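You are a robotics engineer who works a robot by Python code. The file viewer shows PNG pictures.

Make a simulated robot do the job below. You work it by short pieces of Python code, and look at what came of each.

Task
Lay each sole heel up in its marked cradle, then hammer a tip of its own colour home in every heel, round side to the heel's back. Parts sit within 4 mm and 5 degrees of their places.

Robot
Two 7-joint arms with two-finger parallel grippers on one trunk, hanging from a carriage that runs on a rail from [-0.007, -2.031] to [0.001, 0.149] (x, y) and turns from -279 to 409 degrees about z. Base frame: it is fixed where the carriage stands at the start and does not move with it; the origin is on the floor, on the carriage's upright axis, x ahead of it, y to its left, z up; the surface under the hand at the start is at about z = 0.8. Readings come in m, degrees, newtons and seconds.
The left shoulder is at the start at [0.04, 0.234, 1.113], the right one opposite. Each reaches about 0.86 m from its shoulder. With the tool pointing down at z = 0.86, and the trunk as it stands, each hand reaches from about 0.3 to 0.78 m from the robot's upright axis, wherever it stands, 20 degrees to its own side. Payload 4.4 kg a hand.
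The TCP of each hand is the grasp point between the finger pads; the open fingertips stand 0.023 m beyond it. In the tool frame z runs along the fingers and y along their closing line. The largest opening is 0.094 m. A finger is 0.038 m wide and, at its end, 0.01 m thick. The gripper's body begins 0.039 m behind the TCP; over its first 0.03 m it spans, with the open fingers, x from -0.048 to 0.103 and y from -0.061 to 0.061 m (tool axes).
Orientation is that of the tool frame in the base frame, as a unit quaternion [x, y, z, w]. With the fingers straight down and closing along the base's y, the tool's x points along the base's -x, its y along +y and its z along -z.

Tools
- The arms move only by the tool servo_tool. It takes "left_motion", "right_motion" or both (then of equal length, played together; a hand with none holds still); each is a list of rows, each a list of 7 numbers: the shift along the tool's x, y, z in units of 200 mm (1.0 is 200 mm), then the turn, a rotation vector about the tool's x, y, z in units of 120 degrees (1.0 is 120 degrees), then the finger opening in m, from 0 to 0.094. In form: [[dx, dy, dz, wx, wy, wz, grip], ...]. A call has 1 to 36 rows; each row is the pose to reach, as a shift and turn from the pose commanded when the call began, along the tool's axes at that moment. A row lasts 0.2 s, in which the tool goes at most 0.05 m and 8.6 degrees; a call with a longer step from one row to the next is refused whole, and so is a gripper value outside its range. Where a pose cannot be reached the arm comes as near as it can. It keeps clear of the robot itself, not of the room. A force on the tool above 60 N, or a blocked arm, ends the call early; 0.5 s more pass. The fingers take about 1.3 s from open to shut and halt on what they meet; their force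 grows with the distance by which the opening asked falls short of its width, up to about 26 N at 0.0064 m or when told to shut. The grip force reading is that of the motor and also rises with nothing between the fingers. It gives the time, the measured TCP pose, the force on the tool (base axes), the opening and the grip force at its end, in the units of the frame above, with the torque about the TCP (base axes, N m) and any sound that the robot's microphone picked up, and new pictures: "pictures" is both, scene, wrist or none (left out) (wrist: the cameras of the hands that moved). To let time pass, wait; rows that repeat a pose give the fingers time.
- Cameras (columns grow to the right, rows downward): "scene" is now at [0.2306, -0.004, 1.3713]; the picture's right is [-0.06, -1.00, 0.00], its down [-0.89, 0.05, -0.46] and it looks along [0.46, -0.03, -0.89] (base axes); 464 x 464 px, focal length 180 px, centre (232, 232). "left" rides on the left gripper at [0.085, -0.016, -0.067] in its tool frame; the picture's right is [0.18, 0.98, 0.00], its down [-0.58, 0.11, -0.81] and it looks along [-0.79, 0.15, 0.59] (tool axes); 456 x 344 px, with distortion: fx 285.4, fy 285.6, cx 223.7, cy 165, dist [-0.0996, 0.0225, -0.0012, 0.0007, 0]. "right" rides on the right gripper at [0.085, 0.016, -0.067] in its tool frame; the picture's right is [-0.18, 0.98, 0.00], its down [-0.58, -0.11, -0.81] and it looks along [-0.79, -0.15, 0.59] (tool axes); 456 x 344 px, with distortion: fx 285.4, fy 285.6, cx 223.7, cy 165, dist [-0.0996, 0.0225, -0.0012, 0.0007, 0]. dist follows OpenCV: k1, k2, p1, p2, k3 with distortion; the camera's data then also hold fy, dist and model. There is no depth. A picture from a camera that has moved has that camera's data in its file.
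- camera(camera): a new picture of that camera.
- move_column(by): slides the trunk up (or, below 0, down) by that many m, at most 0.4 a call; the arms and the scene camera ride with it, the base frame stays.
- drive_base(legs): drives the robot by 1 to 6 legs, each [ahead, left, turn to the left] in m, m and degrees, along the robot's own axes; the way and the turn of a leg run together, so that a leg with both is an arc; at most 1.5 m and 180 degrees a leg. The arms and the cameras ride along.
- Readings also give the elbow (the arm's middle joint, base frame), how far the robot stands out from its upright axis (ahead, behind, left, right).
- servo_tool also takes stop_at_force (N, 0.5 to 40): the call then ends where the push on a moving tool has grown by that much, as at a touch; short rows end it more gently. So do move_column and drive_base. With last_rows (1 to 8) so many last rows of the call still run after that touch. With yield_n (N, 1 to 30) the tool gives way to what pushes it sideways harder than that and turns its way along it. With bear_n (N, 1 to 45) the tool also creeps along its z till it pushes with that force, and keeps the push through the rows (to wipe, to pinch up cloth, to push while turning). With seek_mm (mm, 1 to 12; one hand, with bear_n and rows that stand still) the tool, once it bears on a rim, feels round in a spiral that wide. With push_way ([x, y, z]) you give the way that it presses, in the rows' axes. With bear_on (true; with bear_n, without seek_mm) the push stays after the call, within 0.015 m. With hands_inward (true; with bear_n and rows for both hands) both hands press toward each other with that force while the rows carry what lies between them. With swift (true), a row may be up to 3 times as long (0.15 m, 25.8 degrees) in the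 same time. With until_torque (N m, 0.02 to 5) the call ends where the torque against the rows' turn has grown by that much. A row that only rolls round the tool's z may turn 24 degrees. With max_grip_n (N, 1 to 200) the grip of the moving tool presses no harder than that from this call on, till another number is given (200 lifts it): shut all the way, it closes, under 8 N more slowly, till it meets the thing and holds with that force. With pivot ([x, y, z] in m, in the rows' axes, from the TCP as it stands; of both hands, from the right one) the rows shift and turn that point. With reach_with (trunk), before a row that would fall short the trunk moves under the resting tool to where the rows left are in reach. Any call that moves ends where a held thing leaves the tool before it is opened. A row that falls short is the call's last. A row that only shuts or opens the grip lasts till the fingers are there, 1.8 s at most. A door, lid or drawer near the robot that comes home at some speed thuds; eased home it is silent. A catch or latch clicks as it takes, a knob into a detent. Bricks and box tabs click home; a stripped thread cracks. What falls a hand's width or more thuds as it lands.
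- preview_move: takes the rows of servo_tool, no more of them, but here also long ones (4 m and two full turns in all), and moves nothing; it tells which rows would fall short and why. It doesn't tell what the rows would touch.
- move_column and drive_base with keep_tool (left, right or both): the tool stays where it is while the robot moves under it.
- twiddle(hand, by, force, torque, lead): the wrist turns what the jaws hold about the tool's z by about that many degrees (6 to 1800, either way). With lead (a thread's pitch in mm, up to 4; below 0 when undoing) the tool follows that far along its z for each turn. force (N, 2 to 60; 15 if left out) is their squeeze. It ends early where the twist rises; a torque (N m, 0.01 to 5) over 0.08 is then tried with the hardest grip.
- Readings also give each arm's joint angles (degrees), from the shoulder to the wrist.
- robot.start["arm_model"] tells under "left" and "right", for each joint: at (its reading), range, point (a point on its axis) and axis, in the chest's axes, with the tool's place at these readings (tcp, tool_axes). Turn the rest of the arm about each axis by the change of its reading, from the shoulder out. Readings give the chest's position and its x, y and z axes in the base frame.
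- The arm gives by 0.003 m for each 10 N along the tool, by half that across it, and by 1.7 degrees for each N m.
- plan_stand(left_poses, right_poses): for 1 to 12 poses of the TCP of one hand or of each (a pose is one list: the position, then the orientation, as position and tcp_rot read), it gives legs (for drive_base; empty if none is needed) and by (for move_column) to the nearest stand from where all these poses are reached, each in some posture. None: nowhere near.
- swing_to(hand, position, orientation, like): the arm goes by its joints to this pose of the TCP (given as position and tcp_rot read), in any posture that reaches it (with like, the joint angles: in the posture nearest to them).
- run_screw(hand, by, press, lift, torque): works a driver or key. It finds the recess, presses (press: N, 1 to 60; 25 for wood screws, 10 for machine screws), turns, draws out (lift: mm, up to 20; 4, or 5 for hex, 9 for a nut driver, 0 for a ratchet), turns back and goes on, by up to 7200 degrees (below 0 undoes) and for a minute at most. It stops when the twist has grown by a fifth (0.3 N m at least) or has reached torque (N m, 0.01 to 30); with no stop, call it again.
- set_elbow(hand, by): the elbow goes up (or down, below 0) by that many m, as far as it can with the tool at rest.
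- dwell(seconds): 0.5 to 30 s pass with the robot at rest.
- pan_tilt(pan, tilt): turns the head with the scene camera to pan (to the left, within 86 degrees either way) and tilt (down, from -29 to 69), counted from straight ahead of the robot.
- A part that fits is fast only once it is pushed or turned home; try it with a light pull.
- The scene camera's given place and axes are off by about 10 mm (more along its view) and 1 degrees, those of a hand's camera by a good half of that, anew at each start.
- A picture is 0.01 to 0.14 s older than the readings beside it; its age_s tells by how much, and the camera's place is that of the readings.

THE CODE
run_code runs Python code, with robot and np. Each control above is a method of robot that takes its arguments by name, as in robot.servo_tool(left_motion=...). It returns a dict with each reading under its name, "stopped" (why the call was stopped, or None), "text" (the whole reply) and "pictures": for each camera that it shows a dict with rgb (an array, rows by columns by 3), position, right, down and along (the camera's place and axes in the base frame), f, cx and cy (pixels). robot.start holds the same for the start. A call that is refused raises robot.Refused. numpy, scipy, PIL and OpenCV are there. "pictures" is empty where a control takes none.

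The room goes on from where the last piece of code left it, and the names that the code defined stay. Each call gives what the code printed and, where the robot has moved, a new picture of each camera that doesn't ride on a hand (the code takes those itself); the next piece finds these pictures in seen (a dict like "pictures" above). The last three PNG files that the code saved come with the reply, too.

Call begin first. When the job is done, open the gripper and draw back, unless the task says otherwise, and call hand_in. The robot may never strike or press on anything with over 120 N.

Request:
begin()

```text
The code runs in /workdir/runs/start0.
time: 0.0
left_position: [0.5365, 0.2568, 1.079]
left_tcp_rot: [0.0, 1.0, 0.001, 0.0]
left_ft_force: [-0.2, -0.5, -0.2]
left_moment: [0.01, 0.0, -0.01]
left_grip_width: 0.0938
left_grip_force: 0.1
left_joint angles: [85.1, 43.2, -61.7, 96.6, 89.2, -115.2, 52.3]
left_elbow: [0.3317, 0.4689, 1.1048]
right_position: [0.5337, -0.1162, 1.0873]
right_tcp_rot: [0.0, 1.0, 0.0, -0.001]
right_ft_force: [-0.8, -0.2, 1.1]
right_moment: [0.02, 0.02, -0.02]
right_grip_width: 0.0941
right_grip_force: 0.0
right_joint angles: [87.4, 26.2, -63.8, 93.9, 89.2, -115.2, 66.9]
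right_elbow: [0.3896, -0.3767, 1.1107]
trunk travel left (down, up): [-0.25, 0.52]
robot x, y, heading: [-0.0039, 0.0063, 0.0]
stands out: [0.592, 0.094, 0.553, 0.454]
chest position: [-0.0003, 0.0006, 1.1139]
chest axes: [[1.0, 0.0, 0.0], [0.0, 1.0, 0.0], [0.0, 0.0, 1.0]]
head pan, tilt: [-3.3, 62.5]
at 0 s; pictures: scene
```

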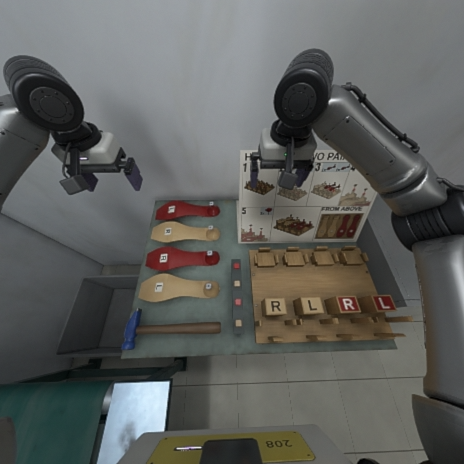

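```python
from PIL import Image
import cv2, json
def sv(p,name,s=2,crop=None):
    im=Image.fromarray(np.asarray(p['rgb']).astype(np.uint8))
    if crop: im=im.crop(crop)
    im=im.resize((int(im.width*s),int(im.height*s)),Image.LANCZOS); im.save(name)
print(robot.start.keys())
print(robot.start['arm_model'])
for c in ['scene','left','right']:
    r=robot.camera(camera=c)
    p=r['pictures'][c]
    print({k:v for k,v in p.items() if k!='rgb'})
    if c=='scene': sv(p,c+'.png',4,(100,130,430,380))
    else: sv(p,c+'.png',2)
print(r['text'])
```

```text
dict_keys(['stopped', 'text', 'time', 'left_position', 'left_tcp_rot', 'left_ft_force', 'left_moment', 'left_grip_width', 'left_grip_force', 'left_joint angles', 'left_elbow', 'right_position', 'right_tcp_rot', 'right_ft_force', 'right_moment', 'right_grip_width', 'right_grip_force', 'right_joint angles', 'right_elbow', 'trunk travel left (down, up)', 'robot x, y, heading', 'stands out', 'chest position', 'chest axes', 'head pan, tilt', 'pictures', 'arm_model'])
{'left': {'at': [85.14, 43.25, -61.72, 96.62, 89.19, -115.17, 52.31], 'range': [[-66.0, 170.0], [-23.0, 147.0], [-147.0, 147.0], [2.0, 144.0], [-164.0, 164.0], [-115.0, 115.0], [-172.0, 172.0]], 'point': [[0.04, 0.1614, 0.0], [0.04, 0.2343, 0.0], [0.1215, 0.3113, -0.0069], [0.3319, 0.4709, -0.0099], [0.4144, 0.4153, 0.0339], [0.5368, 0.2567, 0.1281], [0.5368, 0.2567, 0.0731]], 'axis': [[0.0, -1.0, 0.0], [0.0848, 0.0, 0.9964], [-0.7258, -0.6852, 0.0617], [0.2488, -0.3451, -0.905], [-0.5534, 0.7162, -0.4252], [-0.7913, -0.6114, 0.0], [0.0001, 0.0, 1.0]], 'slides': [False, False, False, False, False, False, False], 'tcp': [0.5368, 0.2567, -0.0339], 'tool_axes': [[-1.0, 0.0, 0.0001], [0.0, 1.0, 0.0], [-0.0001, 0.0, -1.0]]}, 'right': {'at': [87.44, 26.22, -63.81, 93.87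, 89.24, -115.17, 66.94], 'range': [[-66.0, 170.0], [-23.0, 147.0], [-147.0, 147.0], [2.0, 144.0], [-164.0, 164.0], [-115.0, 115.0], [-172.0, 172.0]], 'point': [[0.04, -0.1614, 0.0], [0.04, -0.2344, 0.0], [0.1407, -0.284, -0.0045], [0.3886, -0.3746, -0.0017], [0.4544, -0.2999, 0.0422], [0.5328, -0.1156, 0.1362], [0.5328, -0.1156, 0.0812]], 'axis': [[0.0, -1.0, 0.0], [-0.0446, 0.0, -0.999], [0.8962, -0.4418, -0.04], [-0.1548, -0.396, 0.9051], [0.3543, 0.833, 0.425], [0.9201, -0.3917, 0.0006], [0.0004, -0.0005, -1.0]], 'slides': [False, False, False, False, False, False, False], 'tcp': [0.5329, -0.1157, -0.0258], 'tool_axes': [[-1.0, 0.0001, -0.0004], [0.0001, 1.0, -0.0005], [0.0004, -0.0005, -1.0]]}}
{'position': array([ 0.2306, -0.004 ,  1.3713]), 'right': array([-0.0572, -0.9984,  0.    ]), 'down': array([-0.8856,  0.0507, -0.4617]), 'along': array([ 0.461 , -0.0264, -0.887 ]), 'f': 179.7, 'cx': 232.0, 'cy': 232.0, 'age_s': 0.043}
{'position': array([0.452 , 0.2425, 1.1455]), 'right': array([-1.841e-01,  9.829e-01,  9.000e-04]), 'down': array([0.5807, 0.108 , 0.8069]), 'along': array([ 0.793 ,  0.1491, -0.5908]), 'f': 285.4, 'cx': 223.7, 'cy': 165.0, 'fy': 285.6, 'dist': array([-0.0996,  0.0225, -0.0012,  0.0007,  0.    ]), 'model': 'radial', 'age_s': 0.037}
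{'position': array([ 0.4486, -0.1004,  1.1529]), 'right': array([1.840e-01, 9.829e-01, 2.000e-04]), 'down': array([ 0.5809, -0.1089,  0.8067]), 'along': array([ 0.7929, -0.1483, -0.5909]), 'f': 285.4, 'cx': 223.7, 'cy': 165.0, 'fy': 285.6, 'dist': array([-0.0996,  0.0225, -0.0012,  0.0007,  0.    ]), 'model': 'radial', 'age_s': 0.048}
taken
at 0 s; pictures: scene.png, left.png, right.png
```

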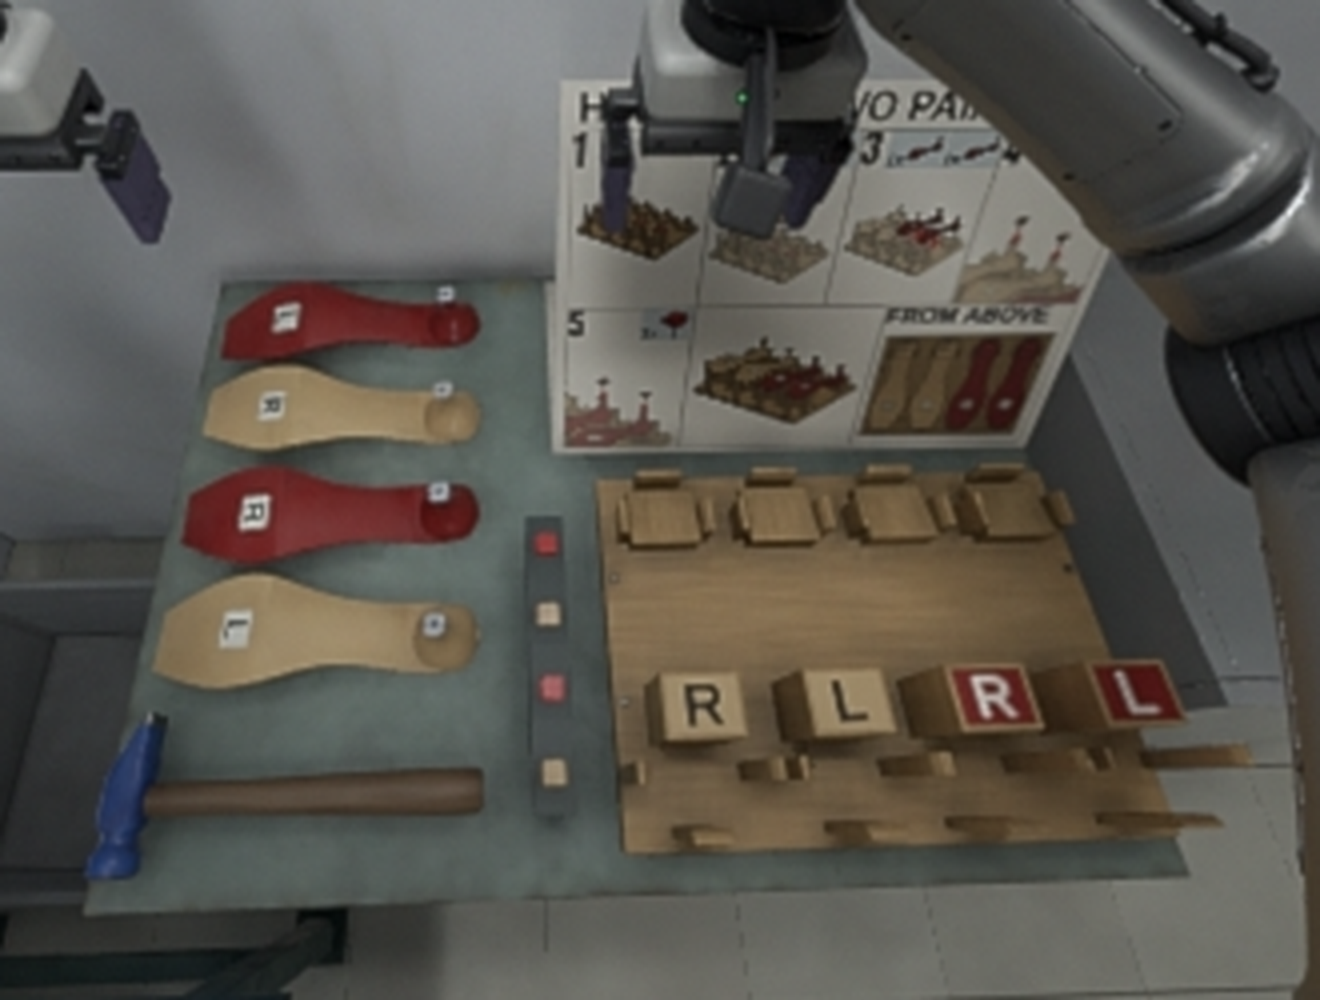

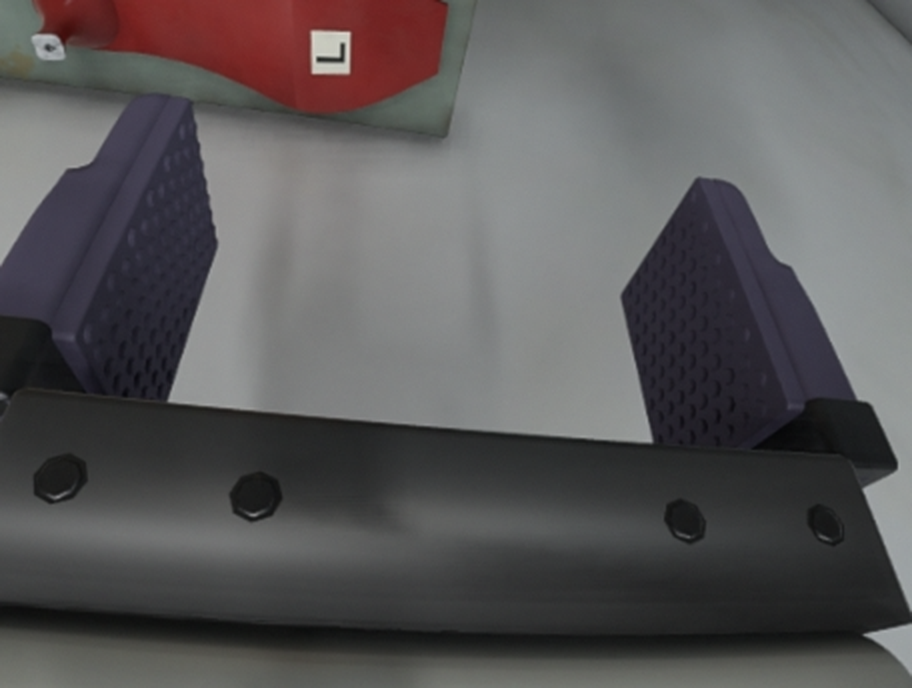

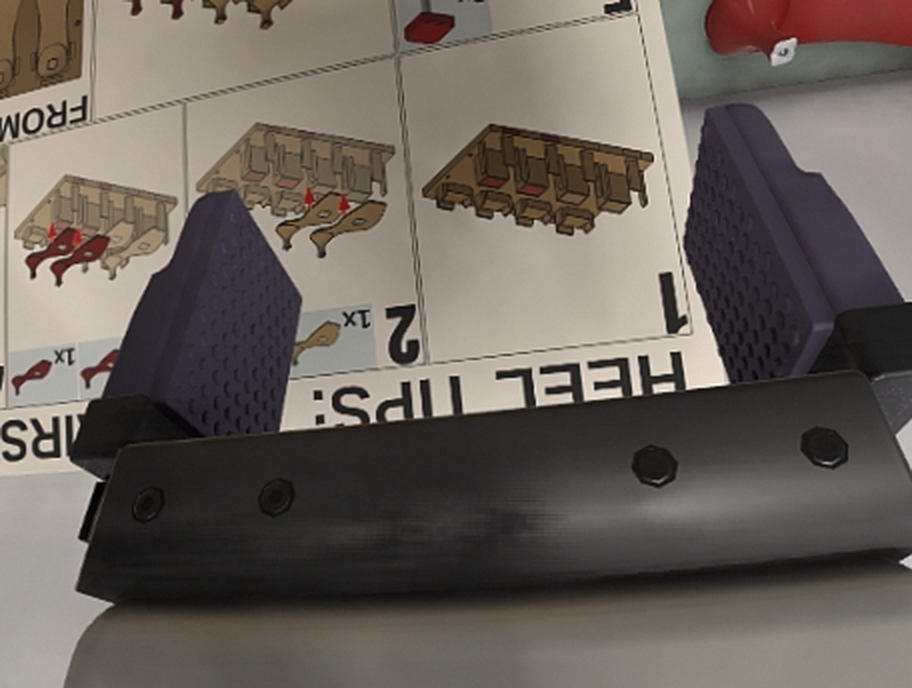

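```python
from scipy.spatial.transform import Rotation as Rot, Slerp
np.set_printoptions(precision=4,suppress=True,linewidth=150)
def ray(p,u,v):
    fx=p['f']; fy=p.get('fy',fx)
    if 'dist' in p:
        K=np.array([[fx,0,p['cx']],[0,fy,p['cy']],[0,0,1]])
        x,y=cv2.undistortPoints(np.array([[[u,v]]],float),K,np.array(p['dist'],float))[0,0]
    else: x=(u-p['cx'])/fx;y=(v-p['cy'])/fy
    d=np.array(p['along'])+x*np.array(p['right'])+y*np.array(p['down'])
    return np.array(p['position']),d/np.linalg.norm(d)
def onz(p,u,v,z):
    o,d=ray(p,u,v); return o+d*(z-o[2])/d[2]
def proj(p,P):
    P=np.atleast_2d(P)-np.array(p['position'])
    c=np.stack([P@p['right'],P@p['down'],P@p['along']],1)
    K=np.array([[p['f'],0,p['cx']],[0,p.get('fy',p['f']),p['cy']],[0,0,1]])
    return cv2.projectPoints(c,np.zeros(3),np.zeros(3),K,np.array(p.get('dist',np.zeros(5)),float))[0][:,0]
def tri(obs):
    A=np.zeros((3,3));b=np.zeros(3)
    for p,u,v in obs:
        o,d=ray(p,u,v);M=np.eye(3)-np.outer(d,d);A+=M;b+=M@o
    X=np.linalg.solve(A,b)
    return X,[proj(p,X)[0]-[u,v] for p,u,v in obs]
S0=robot.camera(camera='scene')['pictures']['scene']
def s4(u,v): return (100+u/4-0.375,130+v/4-0.375)
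for n,(u,v,z) in dict(tblFL=(222,282,.8),tblNL=(85,912,.8),tblNR=(1188,874,.8),jigFL=(597,480,.81),jigNL=(622,852,.81),jigNR=(1175,838,.81),
  s1toe=(222,345,.8),s1heel=(480,325,.81),s2toe=(205,415,.8),s2heel=(480,415,.81),s3toe=(185,520,.8),s3heel=(480,512,.81),s4toe=(155,645,.8),s4heel=(478,638,.81),
  hamhead=(125,797,.815),hamend=(483,790,.815),t1=(546,543,.83),t2=(548,614,.83),t3=(553,688,.83),t4=(554,772,.83),posterBL=(553,452,.8),posterBR=(1028,446,.8),
  R1=(703,706,.88),L1=(850,703,.88),R2=(993,698,.88),L2=(1135,690,.88),c1=(665,525,.82),c2=(780,522,.82),c3=(893,518,.82),c4=(1010,515,.82)).items():
    print(n,onz(S0,*s4(u,v),z))
```

```text
tblFL [0.6866 0.274  0.8   ]
tblNL [0.1726 0.2918 0.8   ]
tblNR [ 0.1517 -0.4418  0.8   ]
jigFL [ 0.4526 -0.0733  0.81  ]
jigNL [ 0.1867 -0.0633  0.81  ]
jigNR [ 0.1735 -0.4352  0.81  ]
s1toe [0.6123 0.2637 0.8   ]
s1heel [0.6142 0.0205 0.81  ]
s2toe [0.5386 0.2685 0.8   ]
s2heel [0.5194 0.0229 0.81  ]
s3toe [0.4407 0.2703 0.8   ]
s3heel [0.4301 0.0252 0.81  ]
s4toe [0.341  0.2768 0.8   ]
s4heel [0.3303 0.0293 0.81  ]
hamhead [0.2383 0.2716 0.815 ]
hamend [0.2286 0.028  0.815 ]
t1 [ 0.3949 -0.0262  0.83  ]
t2 [ 0.3409 -0.024   0.83  ]
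t3 [ 0.2895 -0.024   0.83  ]
t4 [ 0.2366 -0.0209  0.83  ]
posterBL [ 0.4848 -0.039   0.8   ]
posterBR [ 0.4668 -0.4534  0.8   ]
R1 [ 0.2679 -0.1164  0.88  ]
L1 [ 0.2644 -0.21    0.88  ]
R2 [ 0.2621 -0.3017  0.88  ]
L2 [ 0.2615 -0.3942  0.88  ]
c1 [ 0.4072 -0.1224  0.82  ]
c2 [ 0.4044 -0.2146  0.82  ]
c3 [ 0.4026 -0.3058  0.82  ]
c4 [ 0.3997 -0.4003  0.82  ]
at 0 s; pictures: none, as the robot has not moved
```

```python
ST=dict(robot.start)
GR={'left':0.094,'right':0.094}
def upd(r):
    for k,v in r.items():
        if k not in('pictures',): ST[k]=v
    return r
def pose(h): return np.array(ST[h+'_position'],float),Rot.from_quat(ST[h+'_tcp_rot'])
def show(r,h=None):
    for hh in ([h] if h else ['left','right']):
        print(hh,'p',r[hh+'_position'],'q',r[hh+'_tcp_rot'],'F',r[hh+'_ft_force'],'M',r[hh+'_moment'],'w',r[hh+'_grip_width'],'gf',r[hh+'_grip_force'],'j',r[hh+'_joint angles'],'elb',r[hh+'_elbow'])
    print('t',r['time'],'stopped',r['stopped'],'|',r['text'].split('\n')[0][:400])
def rel(p0,R0,p,R,g):
    return list(R0.inv().apply(np.array(p)-p0)/0.2)+list((R0.inv()*R).as_rotvec(degrees=True)/120)+[float(g)]
def rows_to(h,way,step=0.04,astep=7.5,g=None,start=None):
    p0,R0=start or pose(h); rows=[];pc,Rc=p0,R0
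    g=GR[h] if g is None else g
    for p,R in way:
        p=pc if p is None else np.array(p,float); R=Rc if R is None else R
        n=int(max(1,np.ceil(np.linalg.norm(p-pc)/step),np.ceil(np.degrees((Rc.inv()*R).magnitude())/astep)))
        sl=Slerp([0,1],Rot.concatenate([Rc,R]))
        for i in range(1,n+1): rows.append(rel(p0,R0,pc+(p-pc)*i/n,sl(i/n),g))
        pc,Rc=p,R
    return rows
def go(h,p=None,R=None,g=None,step=0.04,astep=7.5,way=None,quiet=False,hold=0,**kw):
    if g is not None: GR[h]=g
    rows=rows_to(h,way or [(p,R)],step,astep)
    rows+= [rows[-1]]*hold
    assert len(rows)<=36,len(rows)
    r=upd(robot.servo_tool(**{h+'_motion':rows},**kw))
    if not quiet: show(r,h)
    return r
def prev(h,way,**kw):
    rows=rows_to(h,way,0.1,20,**kw)
    r=robot.preview_move(**{h+'_motion':rows}); print(r['text']); return r
RD=Rot.from_quat([0,1,0,0])
def ori(yaw=0,pitch=0,roll=0):
    # yaw about base z; pitch>0: fingers point away from the camera side (forward at yaw 0)
    return Rot.from_euler('z',yaw,degrees=True)*Rot.from_euler('y',-pitch,degrees=True)*Rot.from_euler('x',roll,degrees=True)*RD
PICS={}
def cam(c,name=None,s=2,flip=True,crop=None):
    p=robot.camera(camera=c)['pictures'][c]
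    if name:
        PICS[name]=p
        sv(p,name+'.png',s,crop)
    return p
r=go('right',[0.37,-0.25,1.087],ori(0,0))
print(r['text'])
p=cam('right','a')
Image.open('a.png').rotate(180).save('a.png')
```

```text
right p [0.3694, -0.2522, 1.0849] q [0.001, 1.0, 0.0, 0.001] F [0.2, 0.3, -0.2] M [0.02, -0.02, -0.03] w 0.0941 gf 0.0 j [99.4, 59.7, -74.9, 129.8, 108.8, -104.3, 73.1] elb [0.2493, -0.5417, 1.1579]
t 1.7 stopped None | time: 1.7
time: 1.7
left_position: [0.5365, 0.2567, 1.0789]
left_tcp_rot: [0.0, 1.0, 0.001, 0.0]
left_ft_force: [0.0, -0.6, 0.5]
left_moment: [0.02, -0.01, -0.01]
left_grip_width: 0.0938
left_grip_force: 0.1
left_joint angles: [84.5, 43.0, -60.8, 96.7, 88.7, -115.7, 52.3]
left_elbow: [0.3323, 0.4706, 1.1018]
right_position: [0.3694, -0.2522, 1.0849]
right_tcp_rot: [0.001, 1.0, 0.0, 0.001]
right_ft_force: [0.2, 0.3, -0.2]
right_moment: [0.02, -0.02, -0.03]
right_grip_width: 0.0941
right_grip_force: 0.0
right_joint angles: [99.4, 59.7, -74.9, 129.8, 108.8, -104.3, 73.1]
right_elbow: [0.2493, -0.5417, 1.1579]
right joints allow a turn about the tool's z of: [100.0, -240.0]
trunk travel left (down, up): [-0.25, 0.52]
robot x, y, heading: [-0.0039, 0.0063, 0.0]
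stands out: [0.592, 0.094, 0.552, 0.614]
chest position: [-0.0003, 0.0005, 1.1144]
chest axes: [[1.0, 0.0001, 0.0], [-0.0001, 1.0, -0.0001], [0.0, 0.0001, 1.0]]
head pan, tilt: [-3.3, 62.5]
at 2 s; pictures: scene, a.png
```

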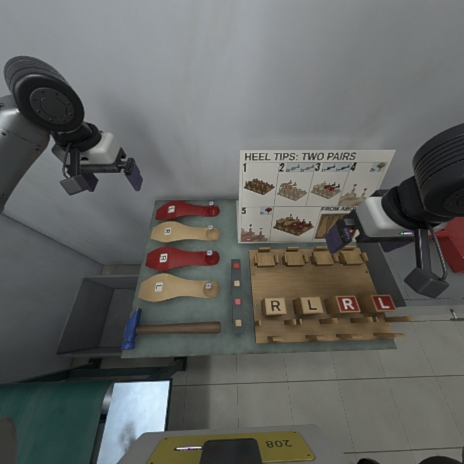

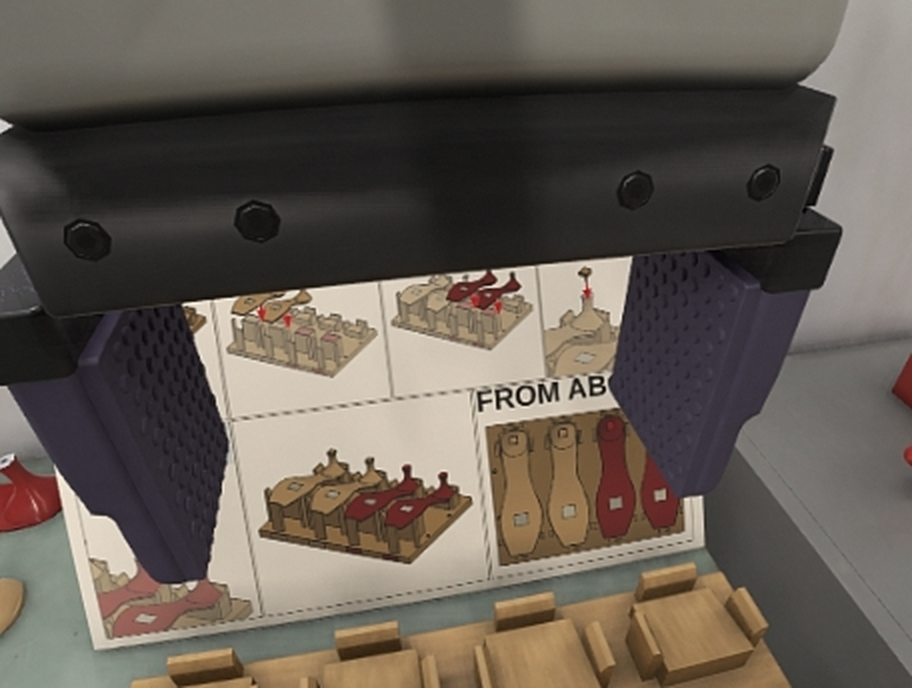

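```python
def unf(u,v,s=2): # from rotated-180 upscaled picture to raw px
    return (455-((u+.5)/s-.5),343-((v+.5)/s-.5))
def camf(c,name,s=2):
    p=cam(c,name,s); Image.open(name+'.png').rotate(180).save(name+'.png'); return p
S1=seen['scene']
A=PICS['a']
print(tri([(S1,238,242.5),(A,*unf(95,648))]))
print(tri([(S1,276.5,206.5),(A,*unf(232,419))]))
print(tri([(S1,321.5,206.5),(A,*unf(473,391))]))
r=go('right',[0.40,-0.31,1.05],ori(0,20))
camf('right','a')
r=go('right',[0.40,-0.12,1.05],ori(0,20))
camf('right','b');
```

```text
(array([ 0.4854, -0.0399,  0.8063]), [array([ 0.1151, -0.7707]), array([ 0.5928, -2.2621])])
(array([ 0.5332, -0.1528,  0.9399]), [array([ 0.2341, -0.4817]), array([ 0.4906, -1.2622])])
(array([ 0.5253, -0.2851,  0.9434]), [array([ 1.0049, -1.1014]), array([ 1.6649, -3.0922])])
right p [0.4004, -0.3087, 1.0498] q [-0.001, 0.985, -0.001, 0.172] F [0.4, 0.7, 0.0] M [-0.03, -0.01, 0.0] w 0.0941 gf 0.1 j [95.6, 72.5, -77.7, 135.3, 86.0, -92.1, 62.2] elb [0.1827, -0.5827, 1.1285]
t 2.8 stopped None | time: 2.8
right p [0.3994, -0.1187, 1.054] q [0.001, 0.984, 0.001, 0.178] F [0.3, -0.5, -0.6] M [0.01, 0.0, 0.0] w 0.0941 gf 0.0 j [97.9, 38.1, -79.6, 133.3, 84.6, -98.5, 94.1] elb [0.3519, -0.4396, 1.1593]
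t 4.3 stopped None | time: 4.3
at 4 s; pictures: scene, a.png, b.png
```

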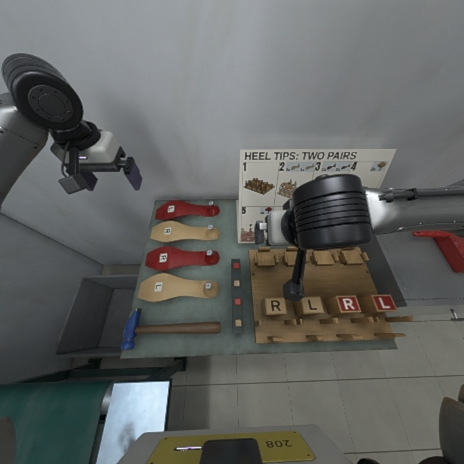

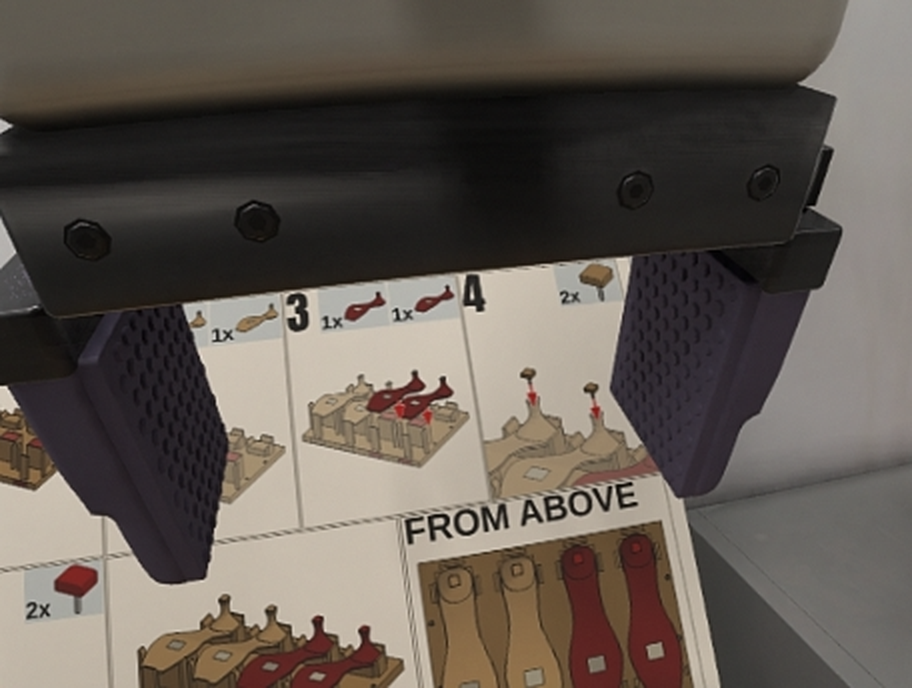

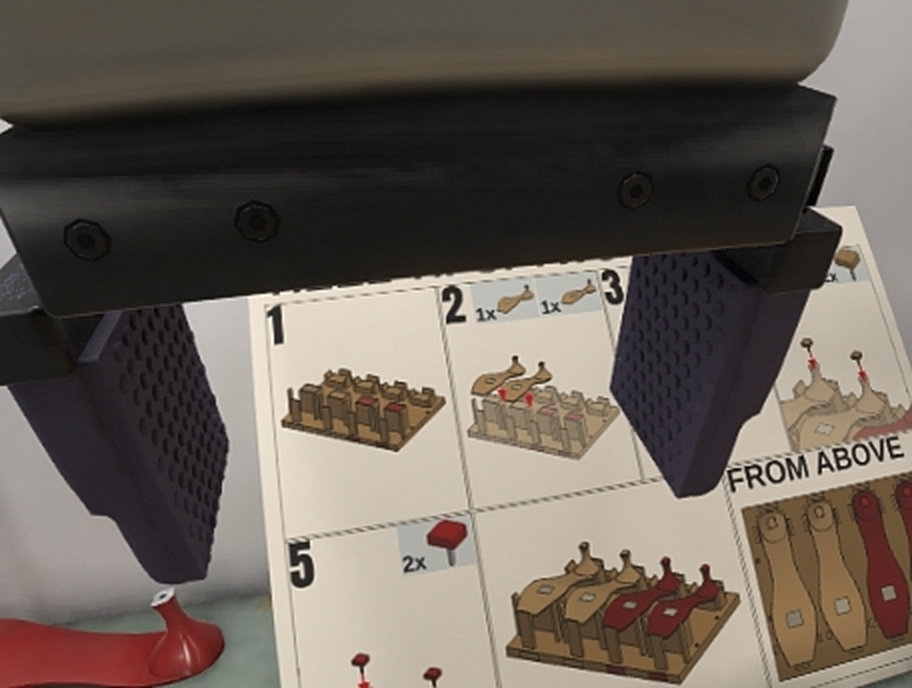

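```python
r=go('right',[0.34,-0.14,0.99],ori(0,0))
camf('right','r1')
r=go('right',[0.33,-0.02,0.97],ori(0,-15))
camf('right','r2')
r=go('left',[0.42,0.22,1.0],ori(-30,0))
camf('left','l1');
```

```text
right p [0.3406, -0.1415, 0.9888] q [0.0, 1.0, 0.0, -0.001] F [0.4, 0.2, -0.2] M [-0.03, 0.0, -0.02] w 0.0941 gf 0.1 j [89.5, 42.7, -81.2, 137.1, 96.2, -96.0, 94.7] elb [0.3374, -0.4655, 1.112]
t 5.4 stopped None | time: 5.4
right p [0.3307, -0.0185, 0.9703] q [0.001, 0.991, 0.0, -0.132] F [0.9, -0.3, 0.1] M [0.0, -0.02, -0.02] w 0.0941 gf 0.2 j [85.8, 21.4, -83.7, 121.9, 104.1, -93.4, 101.6] elb [0.3988, -0.3447, 1.092]
t 6.6 stopped None | time: 6.6
left p [0.4184, 0.2187, 1.0024] q [0.261, 0.965, 0.003, 0.003] F [0.3, 0.1, 0.4] M [0.02, -0.03, -0.01] w 0.0938 gf 0.1 j [87.1, 53.0, -77.9, 125.3, 93.9, -99.0, 42.1] elb [0.2882, 0.5124, 1.1146]
t 8.0 stopped None | time: 8.0
at 8 s; pictures: scene, r1.png, r2.png, l1.png
```

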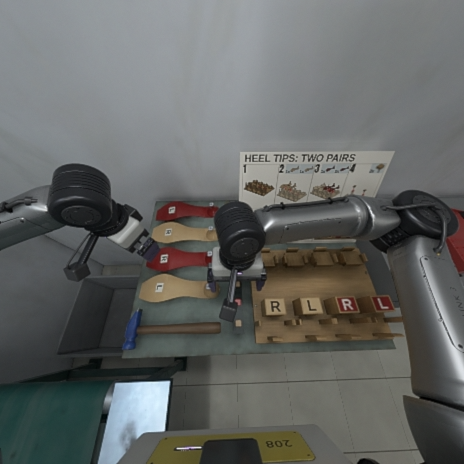

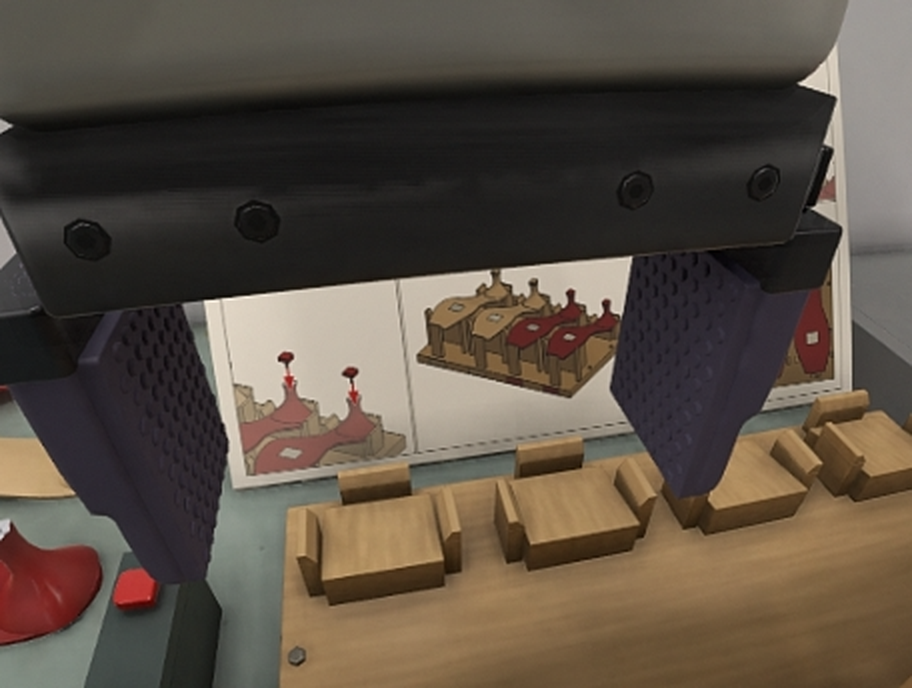

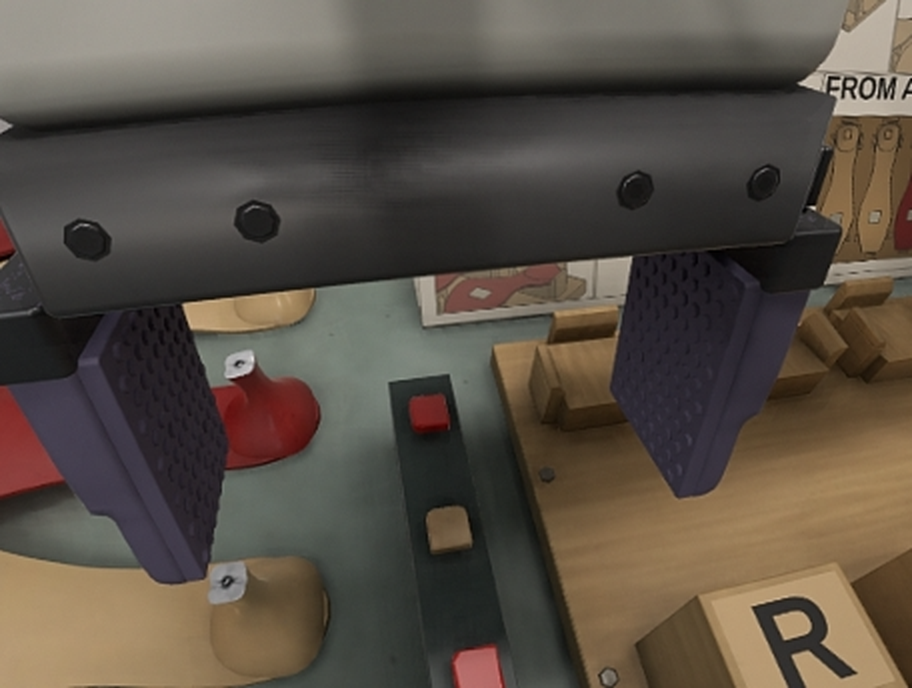

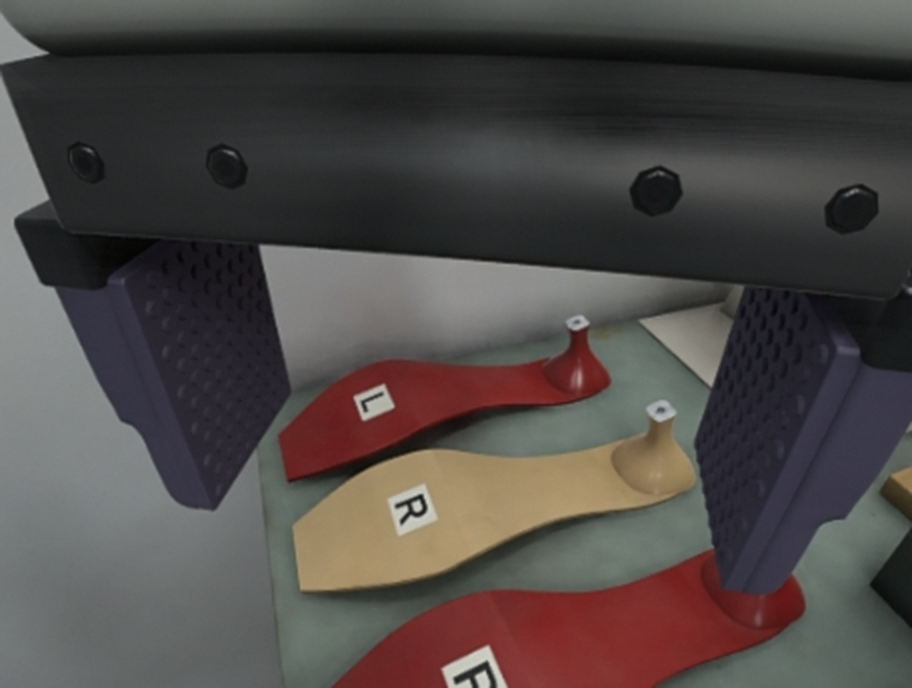

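```python
import time
VIEWS=[]
def snap(h,name,s=2):
    r=robot.camera(camera=h); p=r['pictures'][h]
    p=dict(p); p['tp'],p['tR']=pose(h); p['hand']=h; p['name']=name; p['w']=ST[h+'_grip_width']
    PICS[name]=p; VIEWS.append(p)
    sv(p,'v_'+name+'.jpg',1)
    return p
def sheet(names,out='s.png',s=1.5,cols=2,crop=(0,130,456,344)):
    ims=[]
    for n in names:
        im=Image.fromarray(PICS[n]['rgb']).rotate(180).crop(crop); ims.append(im.resize((int(im.width*s),int(im.height*s)),Image.LANCZOS))
    w,hh=ims[0].size; rws=(len(ims)+cols-1)//cols
    S=Image.new('RGB',(w*min(cols,len(ims)),hh*rws))
    for i,im in enumerate(ims): S.paste(im,((i%cols)*w,(i//cols)*hh))
    S.save(out)
go('left',[0.45,0.36,1.05],ori(-30,0),quiet=True)
L=[('a1',[0.33,-0.12,0.98],ori(0,-20)),('a2',[0.27,-0.16,0.98],ori(0,-25)),('a3',[0.27,-0.30,0.98],ori(0,-25)),('a4',[0.34,-0.30,0.98],ori(0,-15)),
   ('a5',[0.32,-0.36,0.99],ori(45,-10)),('a6',[0.30,-0.38,0.99],ori(90,0)),('a7',[0.33,-0.26,0.99],ori(90,-10)),('a8',[0.33,-0.14,0.99],ori(90,-10))]
for n,p,R in L:
    r=go('right',p,R); snap('right',n)
sheet(['a1','a2','a3','a4'],'s1.png'); sheet(['a5','a6','a7','a8'],'s2.png')
```

```text
right p [0.3297, -0.1217, 0.9795] q [-0.002, 0.985, -0.001, -0.174] F [0.5, -0.1, 0.5] M [0.0, -0.03, -0.01] w 0.0941 gf 0.0 j [83.9, 38.4, -80.4, 128.4, 110.1, -97.4, 91.9] elb [0.3485, -0.4423, 1.0901]
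t 10.2 stopped None | time: 10.2
right p [0.272, -0.1577, 0.9818] q [0.002, 0.977, -0.001, -0.215] F [0.2, 0.1, 0.4] M [0.04, 0.0, 0.01] w 0.0941 gf 0.1 j [82.4, 45.8, -79.4, 138.4, 115.4, -95.8, 95.4] elb [0.3224, -0.481, 1.085]
t 11.0 stopped None | time: 11.0
right p [0.2652, -0.3008, 0.979] q [-0.003, 0.976, 0.001, -0.217] F [0.0, -0.1, -0.2] M [0.01, 0.01, 0.02] w 0.0941 gf 0.1 j [79.1, 73.5, -76.1, 139.7, 114.0, -104.1, 69.5] elb [0.173, -0.5847, 1.1005]
t 12.2 stopped None | time: 12.2
right p [0.3447, -0.3038, 0.9755] q [0.001, 0.991, -0.002, -0.132] F [-0.4, 0.0, 0.0] M [0.02, 0.01, 0.0] w 0.0941 gf 0.1 j [78.9, 68.5, -75.5, 130.4, 103.1, -103.1, 63.8] elb [0.2039, -0.5725, 1.1004]
t 13.1 stopped None | time: 13.1
right p [0.317, -0.3575, 0.9942] q [-0.382, 0.92, -0.032, -0.081] F [0.3, -0.1, 0.7] M [0.02, -0.02, 0.0] w 0.0941 gf 0.0 j [78.5, 79.0, -71.1, 137.4, 96.7, -106.4, 13.7] elb [0.1403, -0.5973, 1.1129]
t 14.9 stopped None | time: 14.9
right p [0.3007, -0.3773, 0.9897] q [0.707, -0.707, 0.0, -0.001] F [0.8, -0.9, -0.2] M [0.03, 0.05, -0.01] w 0.0941 gf 0.1 j [75.0, 90.1, -68.8, 140.5, 94.8, -93.8, -39.5] elb [0.0705, -0.6072, 1.1267]
t 16.6 stopped None | time: 16.6
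right p [0.3291, -0.2589, 0.9883] q [-0.703, 0.705, -0.063, -0.064] F [0.1, 0.2, -0.9] M [-0.02, 0.0, 0.0] w 0.0941 gf 0.0 j [82.3, 60.4, -77.2, 142.2, 91.0, -106.8, -8.7] elb [0.2523, -0.5456, 1.108]
t 18.0 stopped None | time: 18.0
right p [0.3312, -0.1385, 0.9948] q [-0.704, 0.705, -0.061, -0.059] F [-1.1, -0.4, -0.2] M [0.02, -0.01, -0.01] w 0.0941 gf 0.1 j [86.6, 37.1, -84.1, 137.3, 92.7, -104.3, 10.4] elb [0.3555, -0.4368, 1.1271]
t 19.2 stopped None | time: 19.2
at 19 s; pictures: scene, s1.png, s2.png
```

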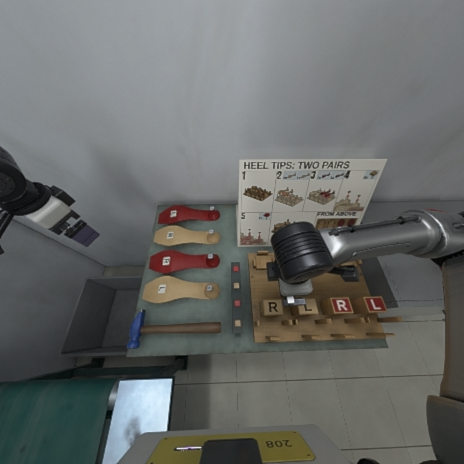

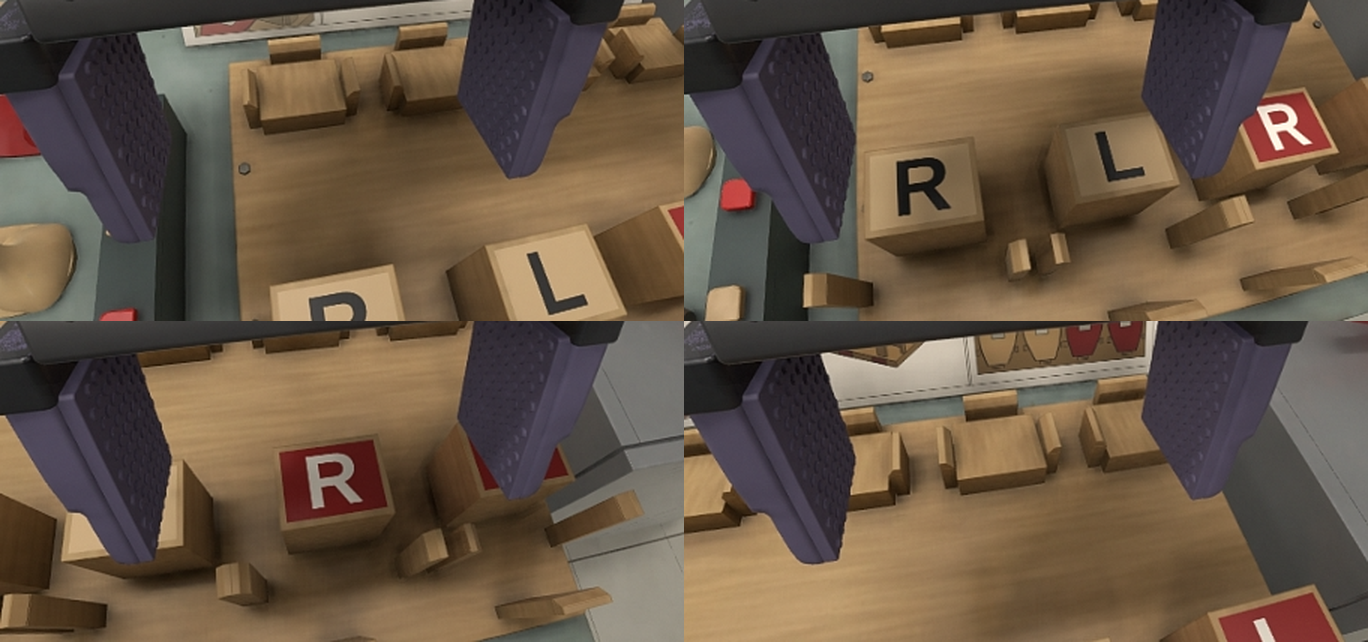

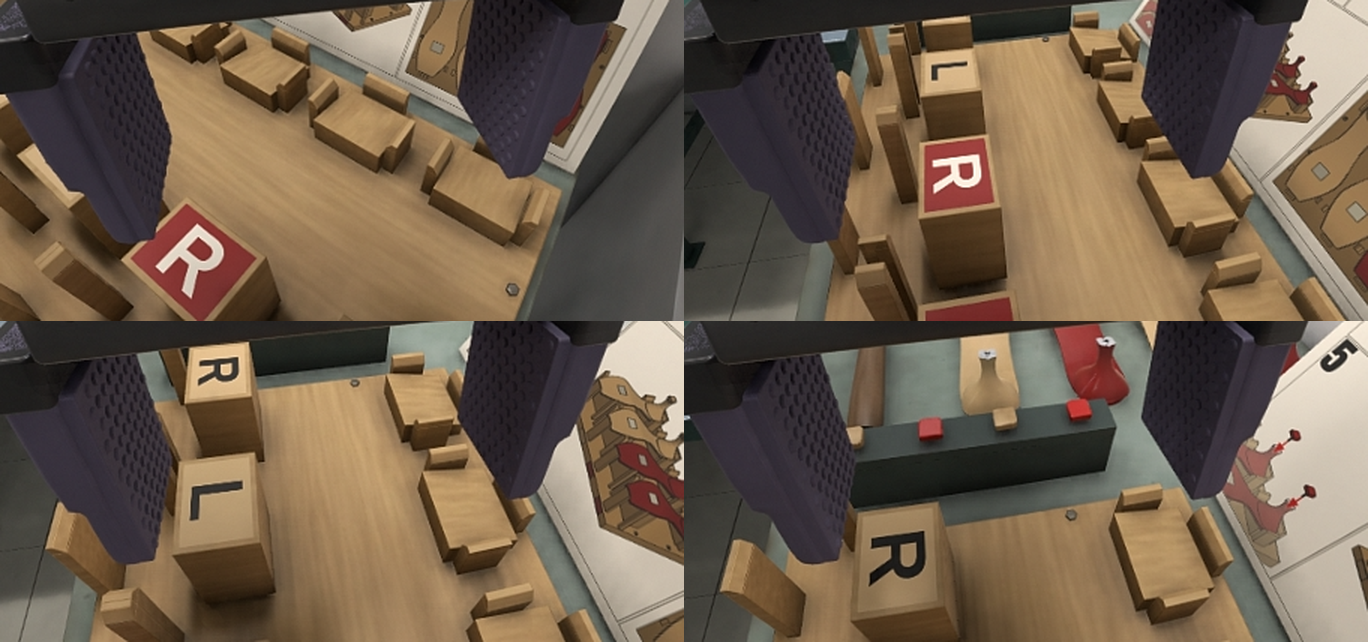

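```python
L=[('b1',[0.33,-0.04,0.95],ori(90,-10)),('b2',[0.27,-0.03,0.95],ori(90,-15)),('b3',[0.36,0.08,0.96],ori(90,-15)),('b4',[0.27,0.12,0.96],ori(90,-10)),
   ('b5',[0.33,0.12,0.96],ori(45,-10)),('b6',[0.30,0.12,0.93],ori(0,10)),('b7',[0.30,0.03,0.92],ori(0,10)),('b8',[0.27,-0.025,0.93],ori(0,-15))]
for n,p,R in L:
    r=go('right',p,R); snap('right',n)
sheet(['b1','b2','b3','b4'],'s1.png'); sheet(['b5','b6','b7','b8'],'s2.png')
```

```text
right p [0.3295, -0.0419, 0.9473] q [-0.704, 0.705, -0.063, -0.063] F [-0.5, -0.2, -0.2] M [0.0, 0.01, 0.02] w 0.0941 gf 0.1 j [85.9, 19.5, -92.6, 128.0, 87.8, -98.9, 18.9] elb [0.4015, -0.3315, 1.1108]
t 20.4 stopped None | time: 20.4
right p [0.2671, -0.0303, 0.9519] q [0.702, -0.7, 0.092, 0.092] F [0.0, 0.8, -0.5] M [0.02, 0.0, 0.03] w 0.0941 gf 0.0 j [86.3, 12.0, -93.5, 133.6, 92.3, -102.1, 32.4] elb [0.4107, -0.2807, 1.1149]
t 21.3 stopped None | time: 21.3
right p [0.3603, 0.0773, 0.961] q [0.702, -0.7, 0.091, 0.093] F [-0.3, 0.2, -0.3] M [0.02, -0.01, -0.01] w 0.0941 gf 0.1 j [87.8, 0.0, -91.7, 104.8, 91.5, -103.3, 15.1] elb [0.4128, -0.2035, 1.1264]
t 22.5 stopped None | time: 22.5
right p [0.2718, 0.1202, 0.9578] q [-0.704, 0.705, -0.063, -0.058] F [1.1, -0.3, 0.0] M [0.02, -0.03, -0.01] w 0.0941 gf 0.1 j [85.5, -8.2, -90.8, 111.7, 90.4, -100.3, 30.4] elb [0.4051, -0.1501, 1.1101]
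t 23.5 stopped None | time: 23.5
right p [0.3293, 0.1215, 0.9607] q [-0.378, 0.921, -0.033, -0.083] F [-1.0, 0.8, 0.7] M [0.01, -0.02, -0.02] w 0.0941 gf 0.2 j [83.9, -3.6, -87.9, 102.7, 93.6, -98.4, 62.3] elb [0.4103, -0.179, 1.103]
t 25.1 stopped None | time: 25.1
right p [0.2999, 0.1209, 0.9298] q [-0.001, 0.996, 0.0, 0.087] F [0.4, -0.2, 0.1] M [0.04, 0.05, -0.01] w 0.0941 gf 0.1 j [82.3, -3.8, -93.3, 116.0, 73.2, -95.9, 119.3] elb [0.4081, -0.1779, 1.0891]
t 27.0 stopped None | time: 27.0
right p [0.3023, 0.029, 0.9208] q [-0.002, 0.996, 0.001, 0.086] F [-0.7, -0.1, 0.2] M [-0.02, -0.01, -0.01] w 0.0941 gf 0.0 j [82.2, 10.0, -95.3, 129.7, 71.2, -94.6, 119.5] elb [0.4116, -0.2692, 1.0864]
t 28.1 stopped None | time: 28.1
right p [0.2698, -0.0252, 0.9295] q [0.001, 0.992, 0.0, -0.129] F [0.1, 0.1, 0.1] M [0.01, 0.01, 0.03] w 0.0941 gf 0.1 j [77.1, 21.6, -88.5, 131.8, 92.8, -90.3, 110.4] elb [0.392, -0.3412, 1.0613]
t 29.4 stopped None | time: 29.4
at 29 s; pictures: scene, s1.png, s2.png
```

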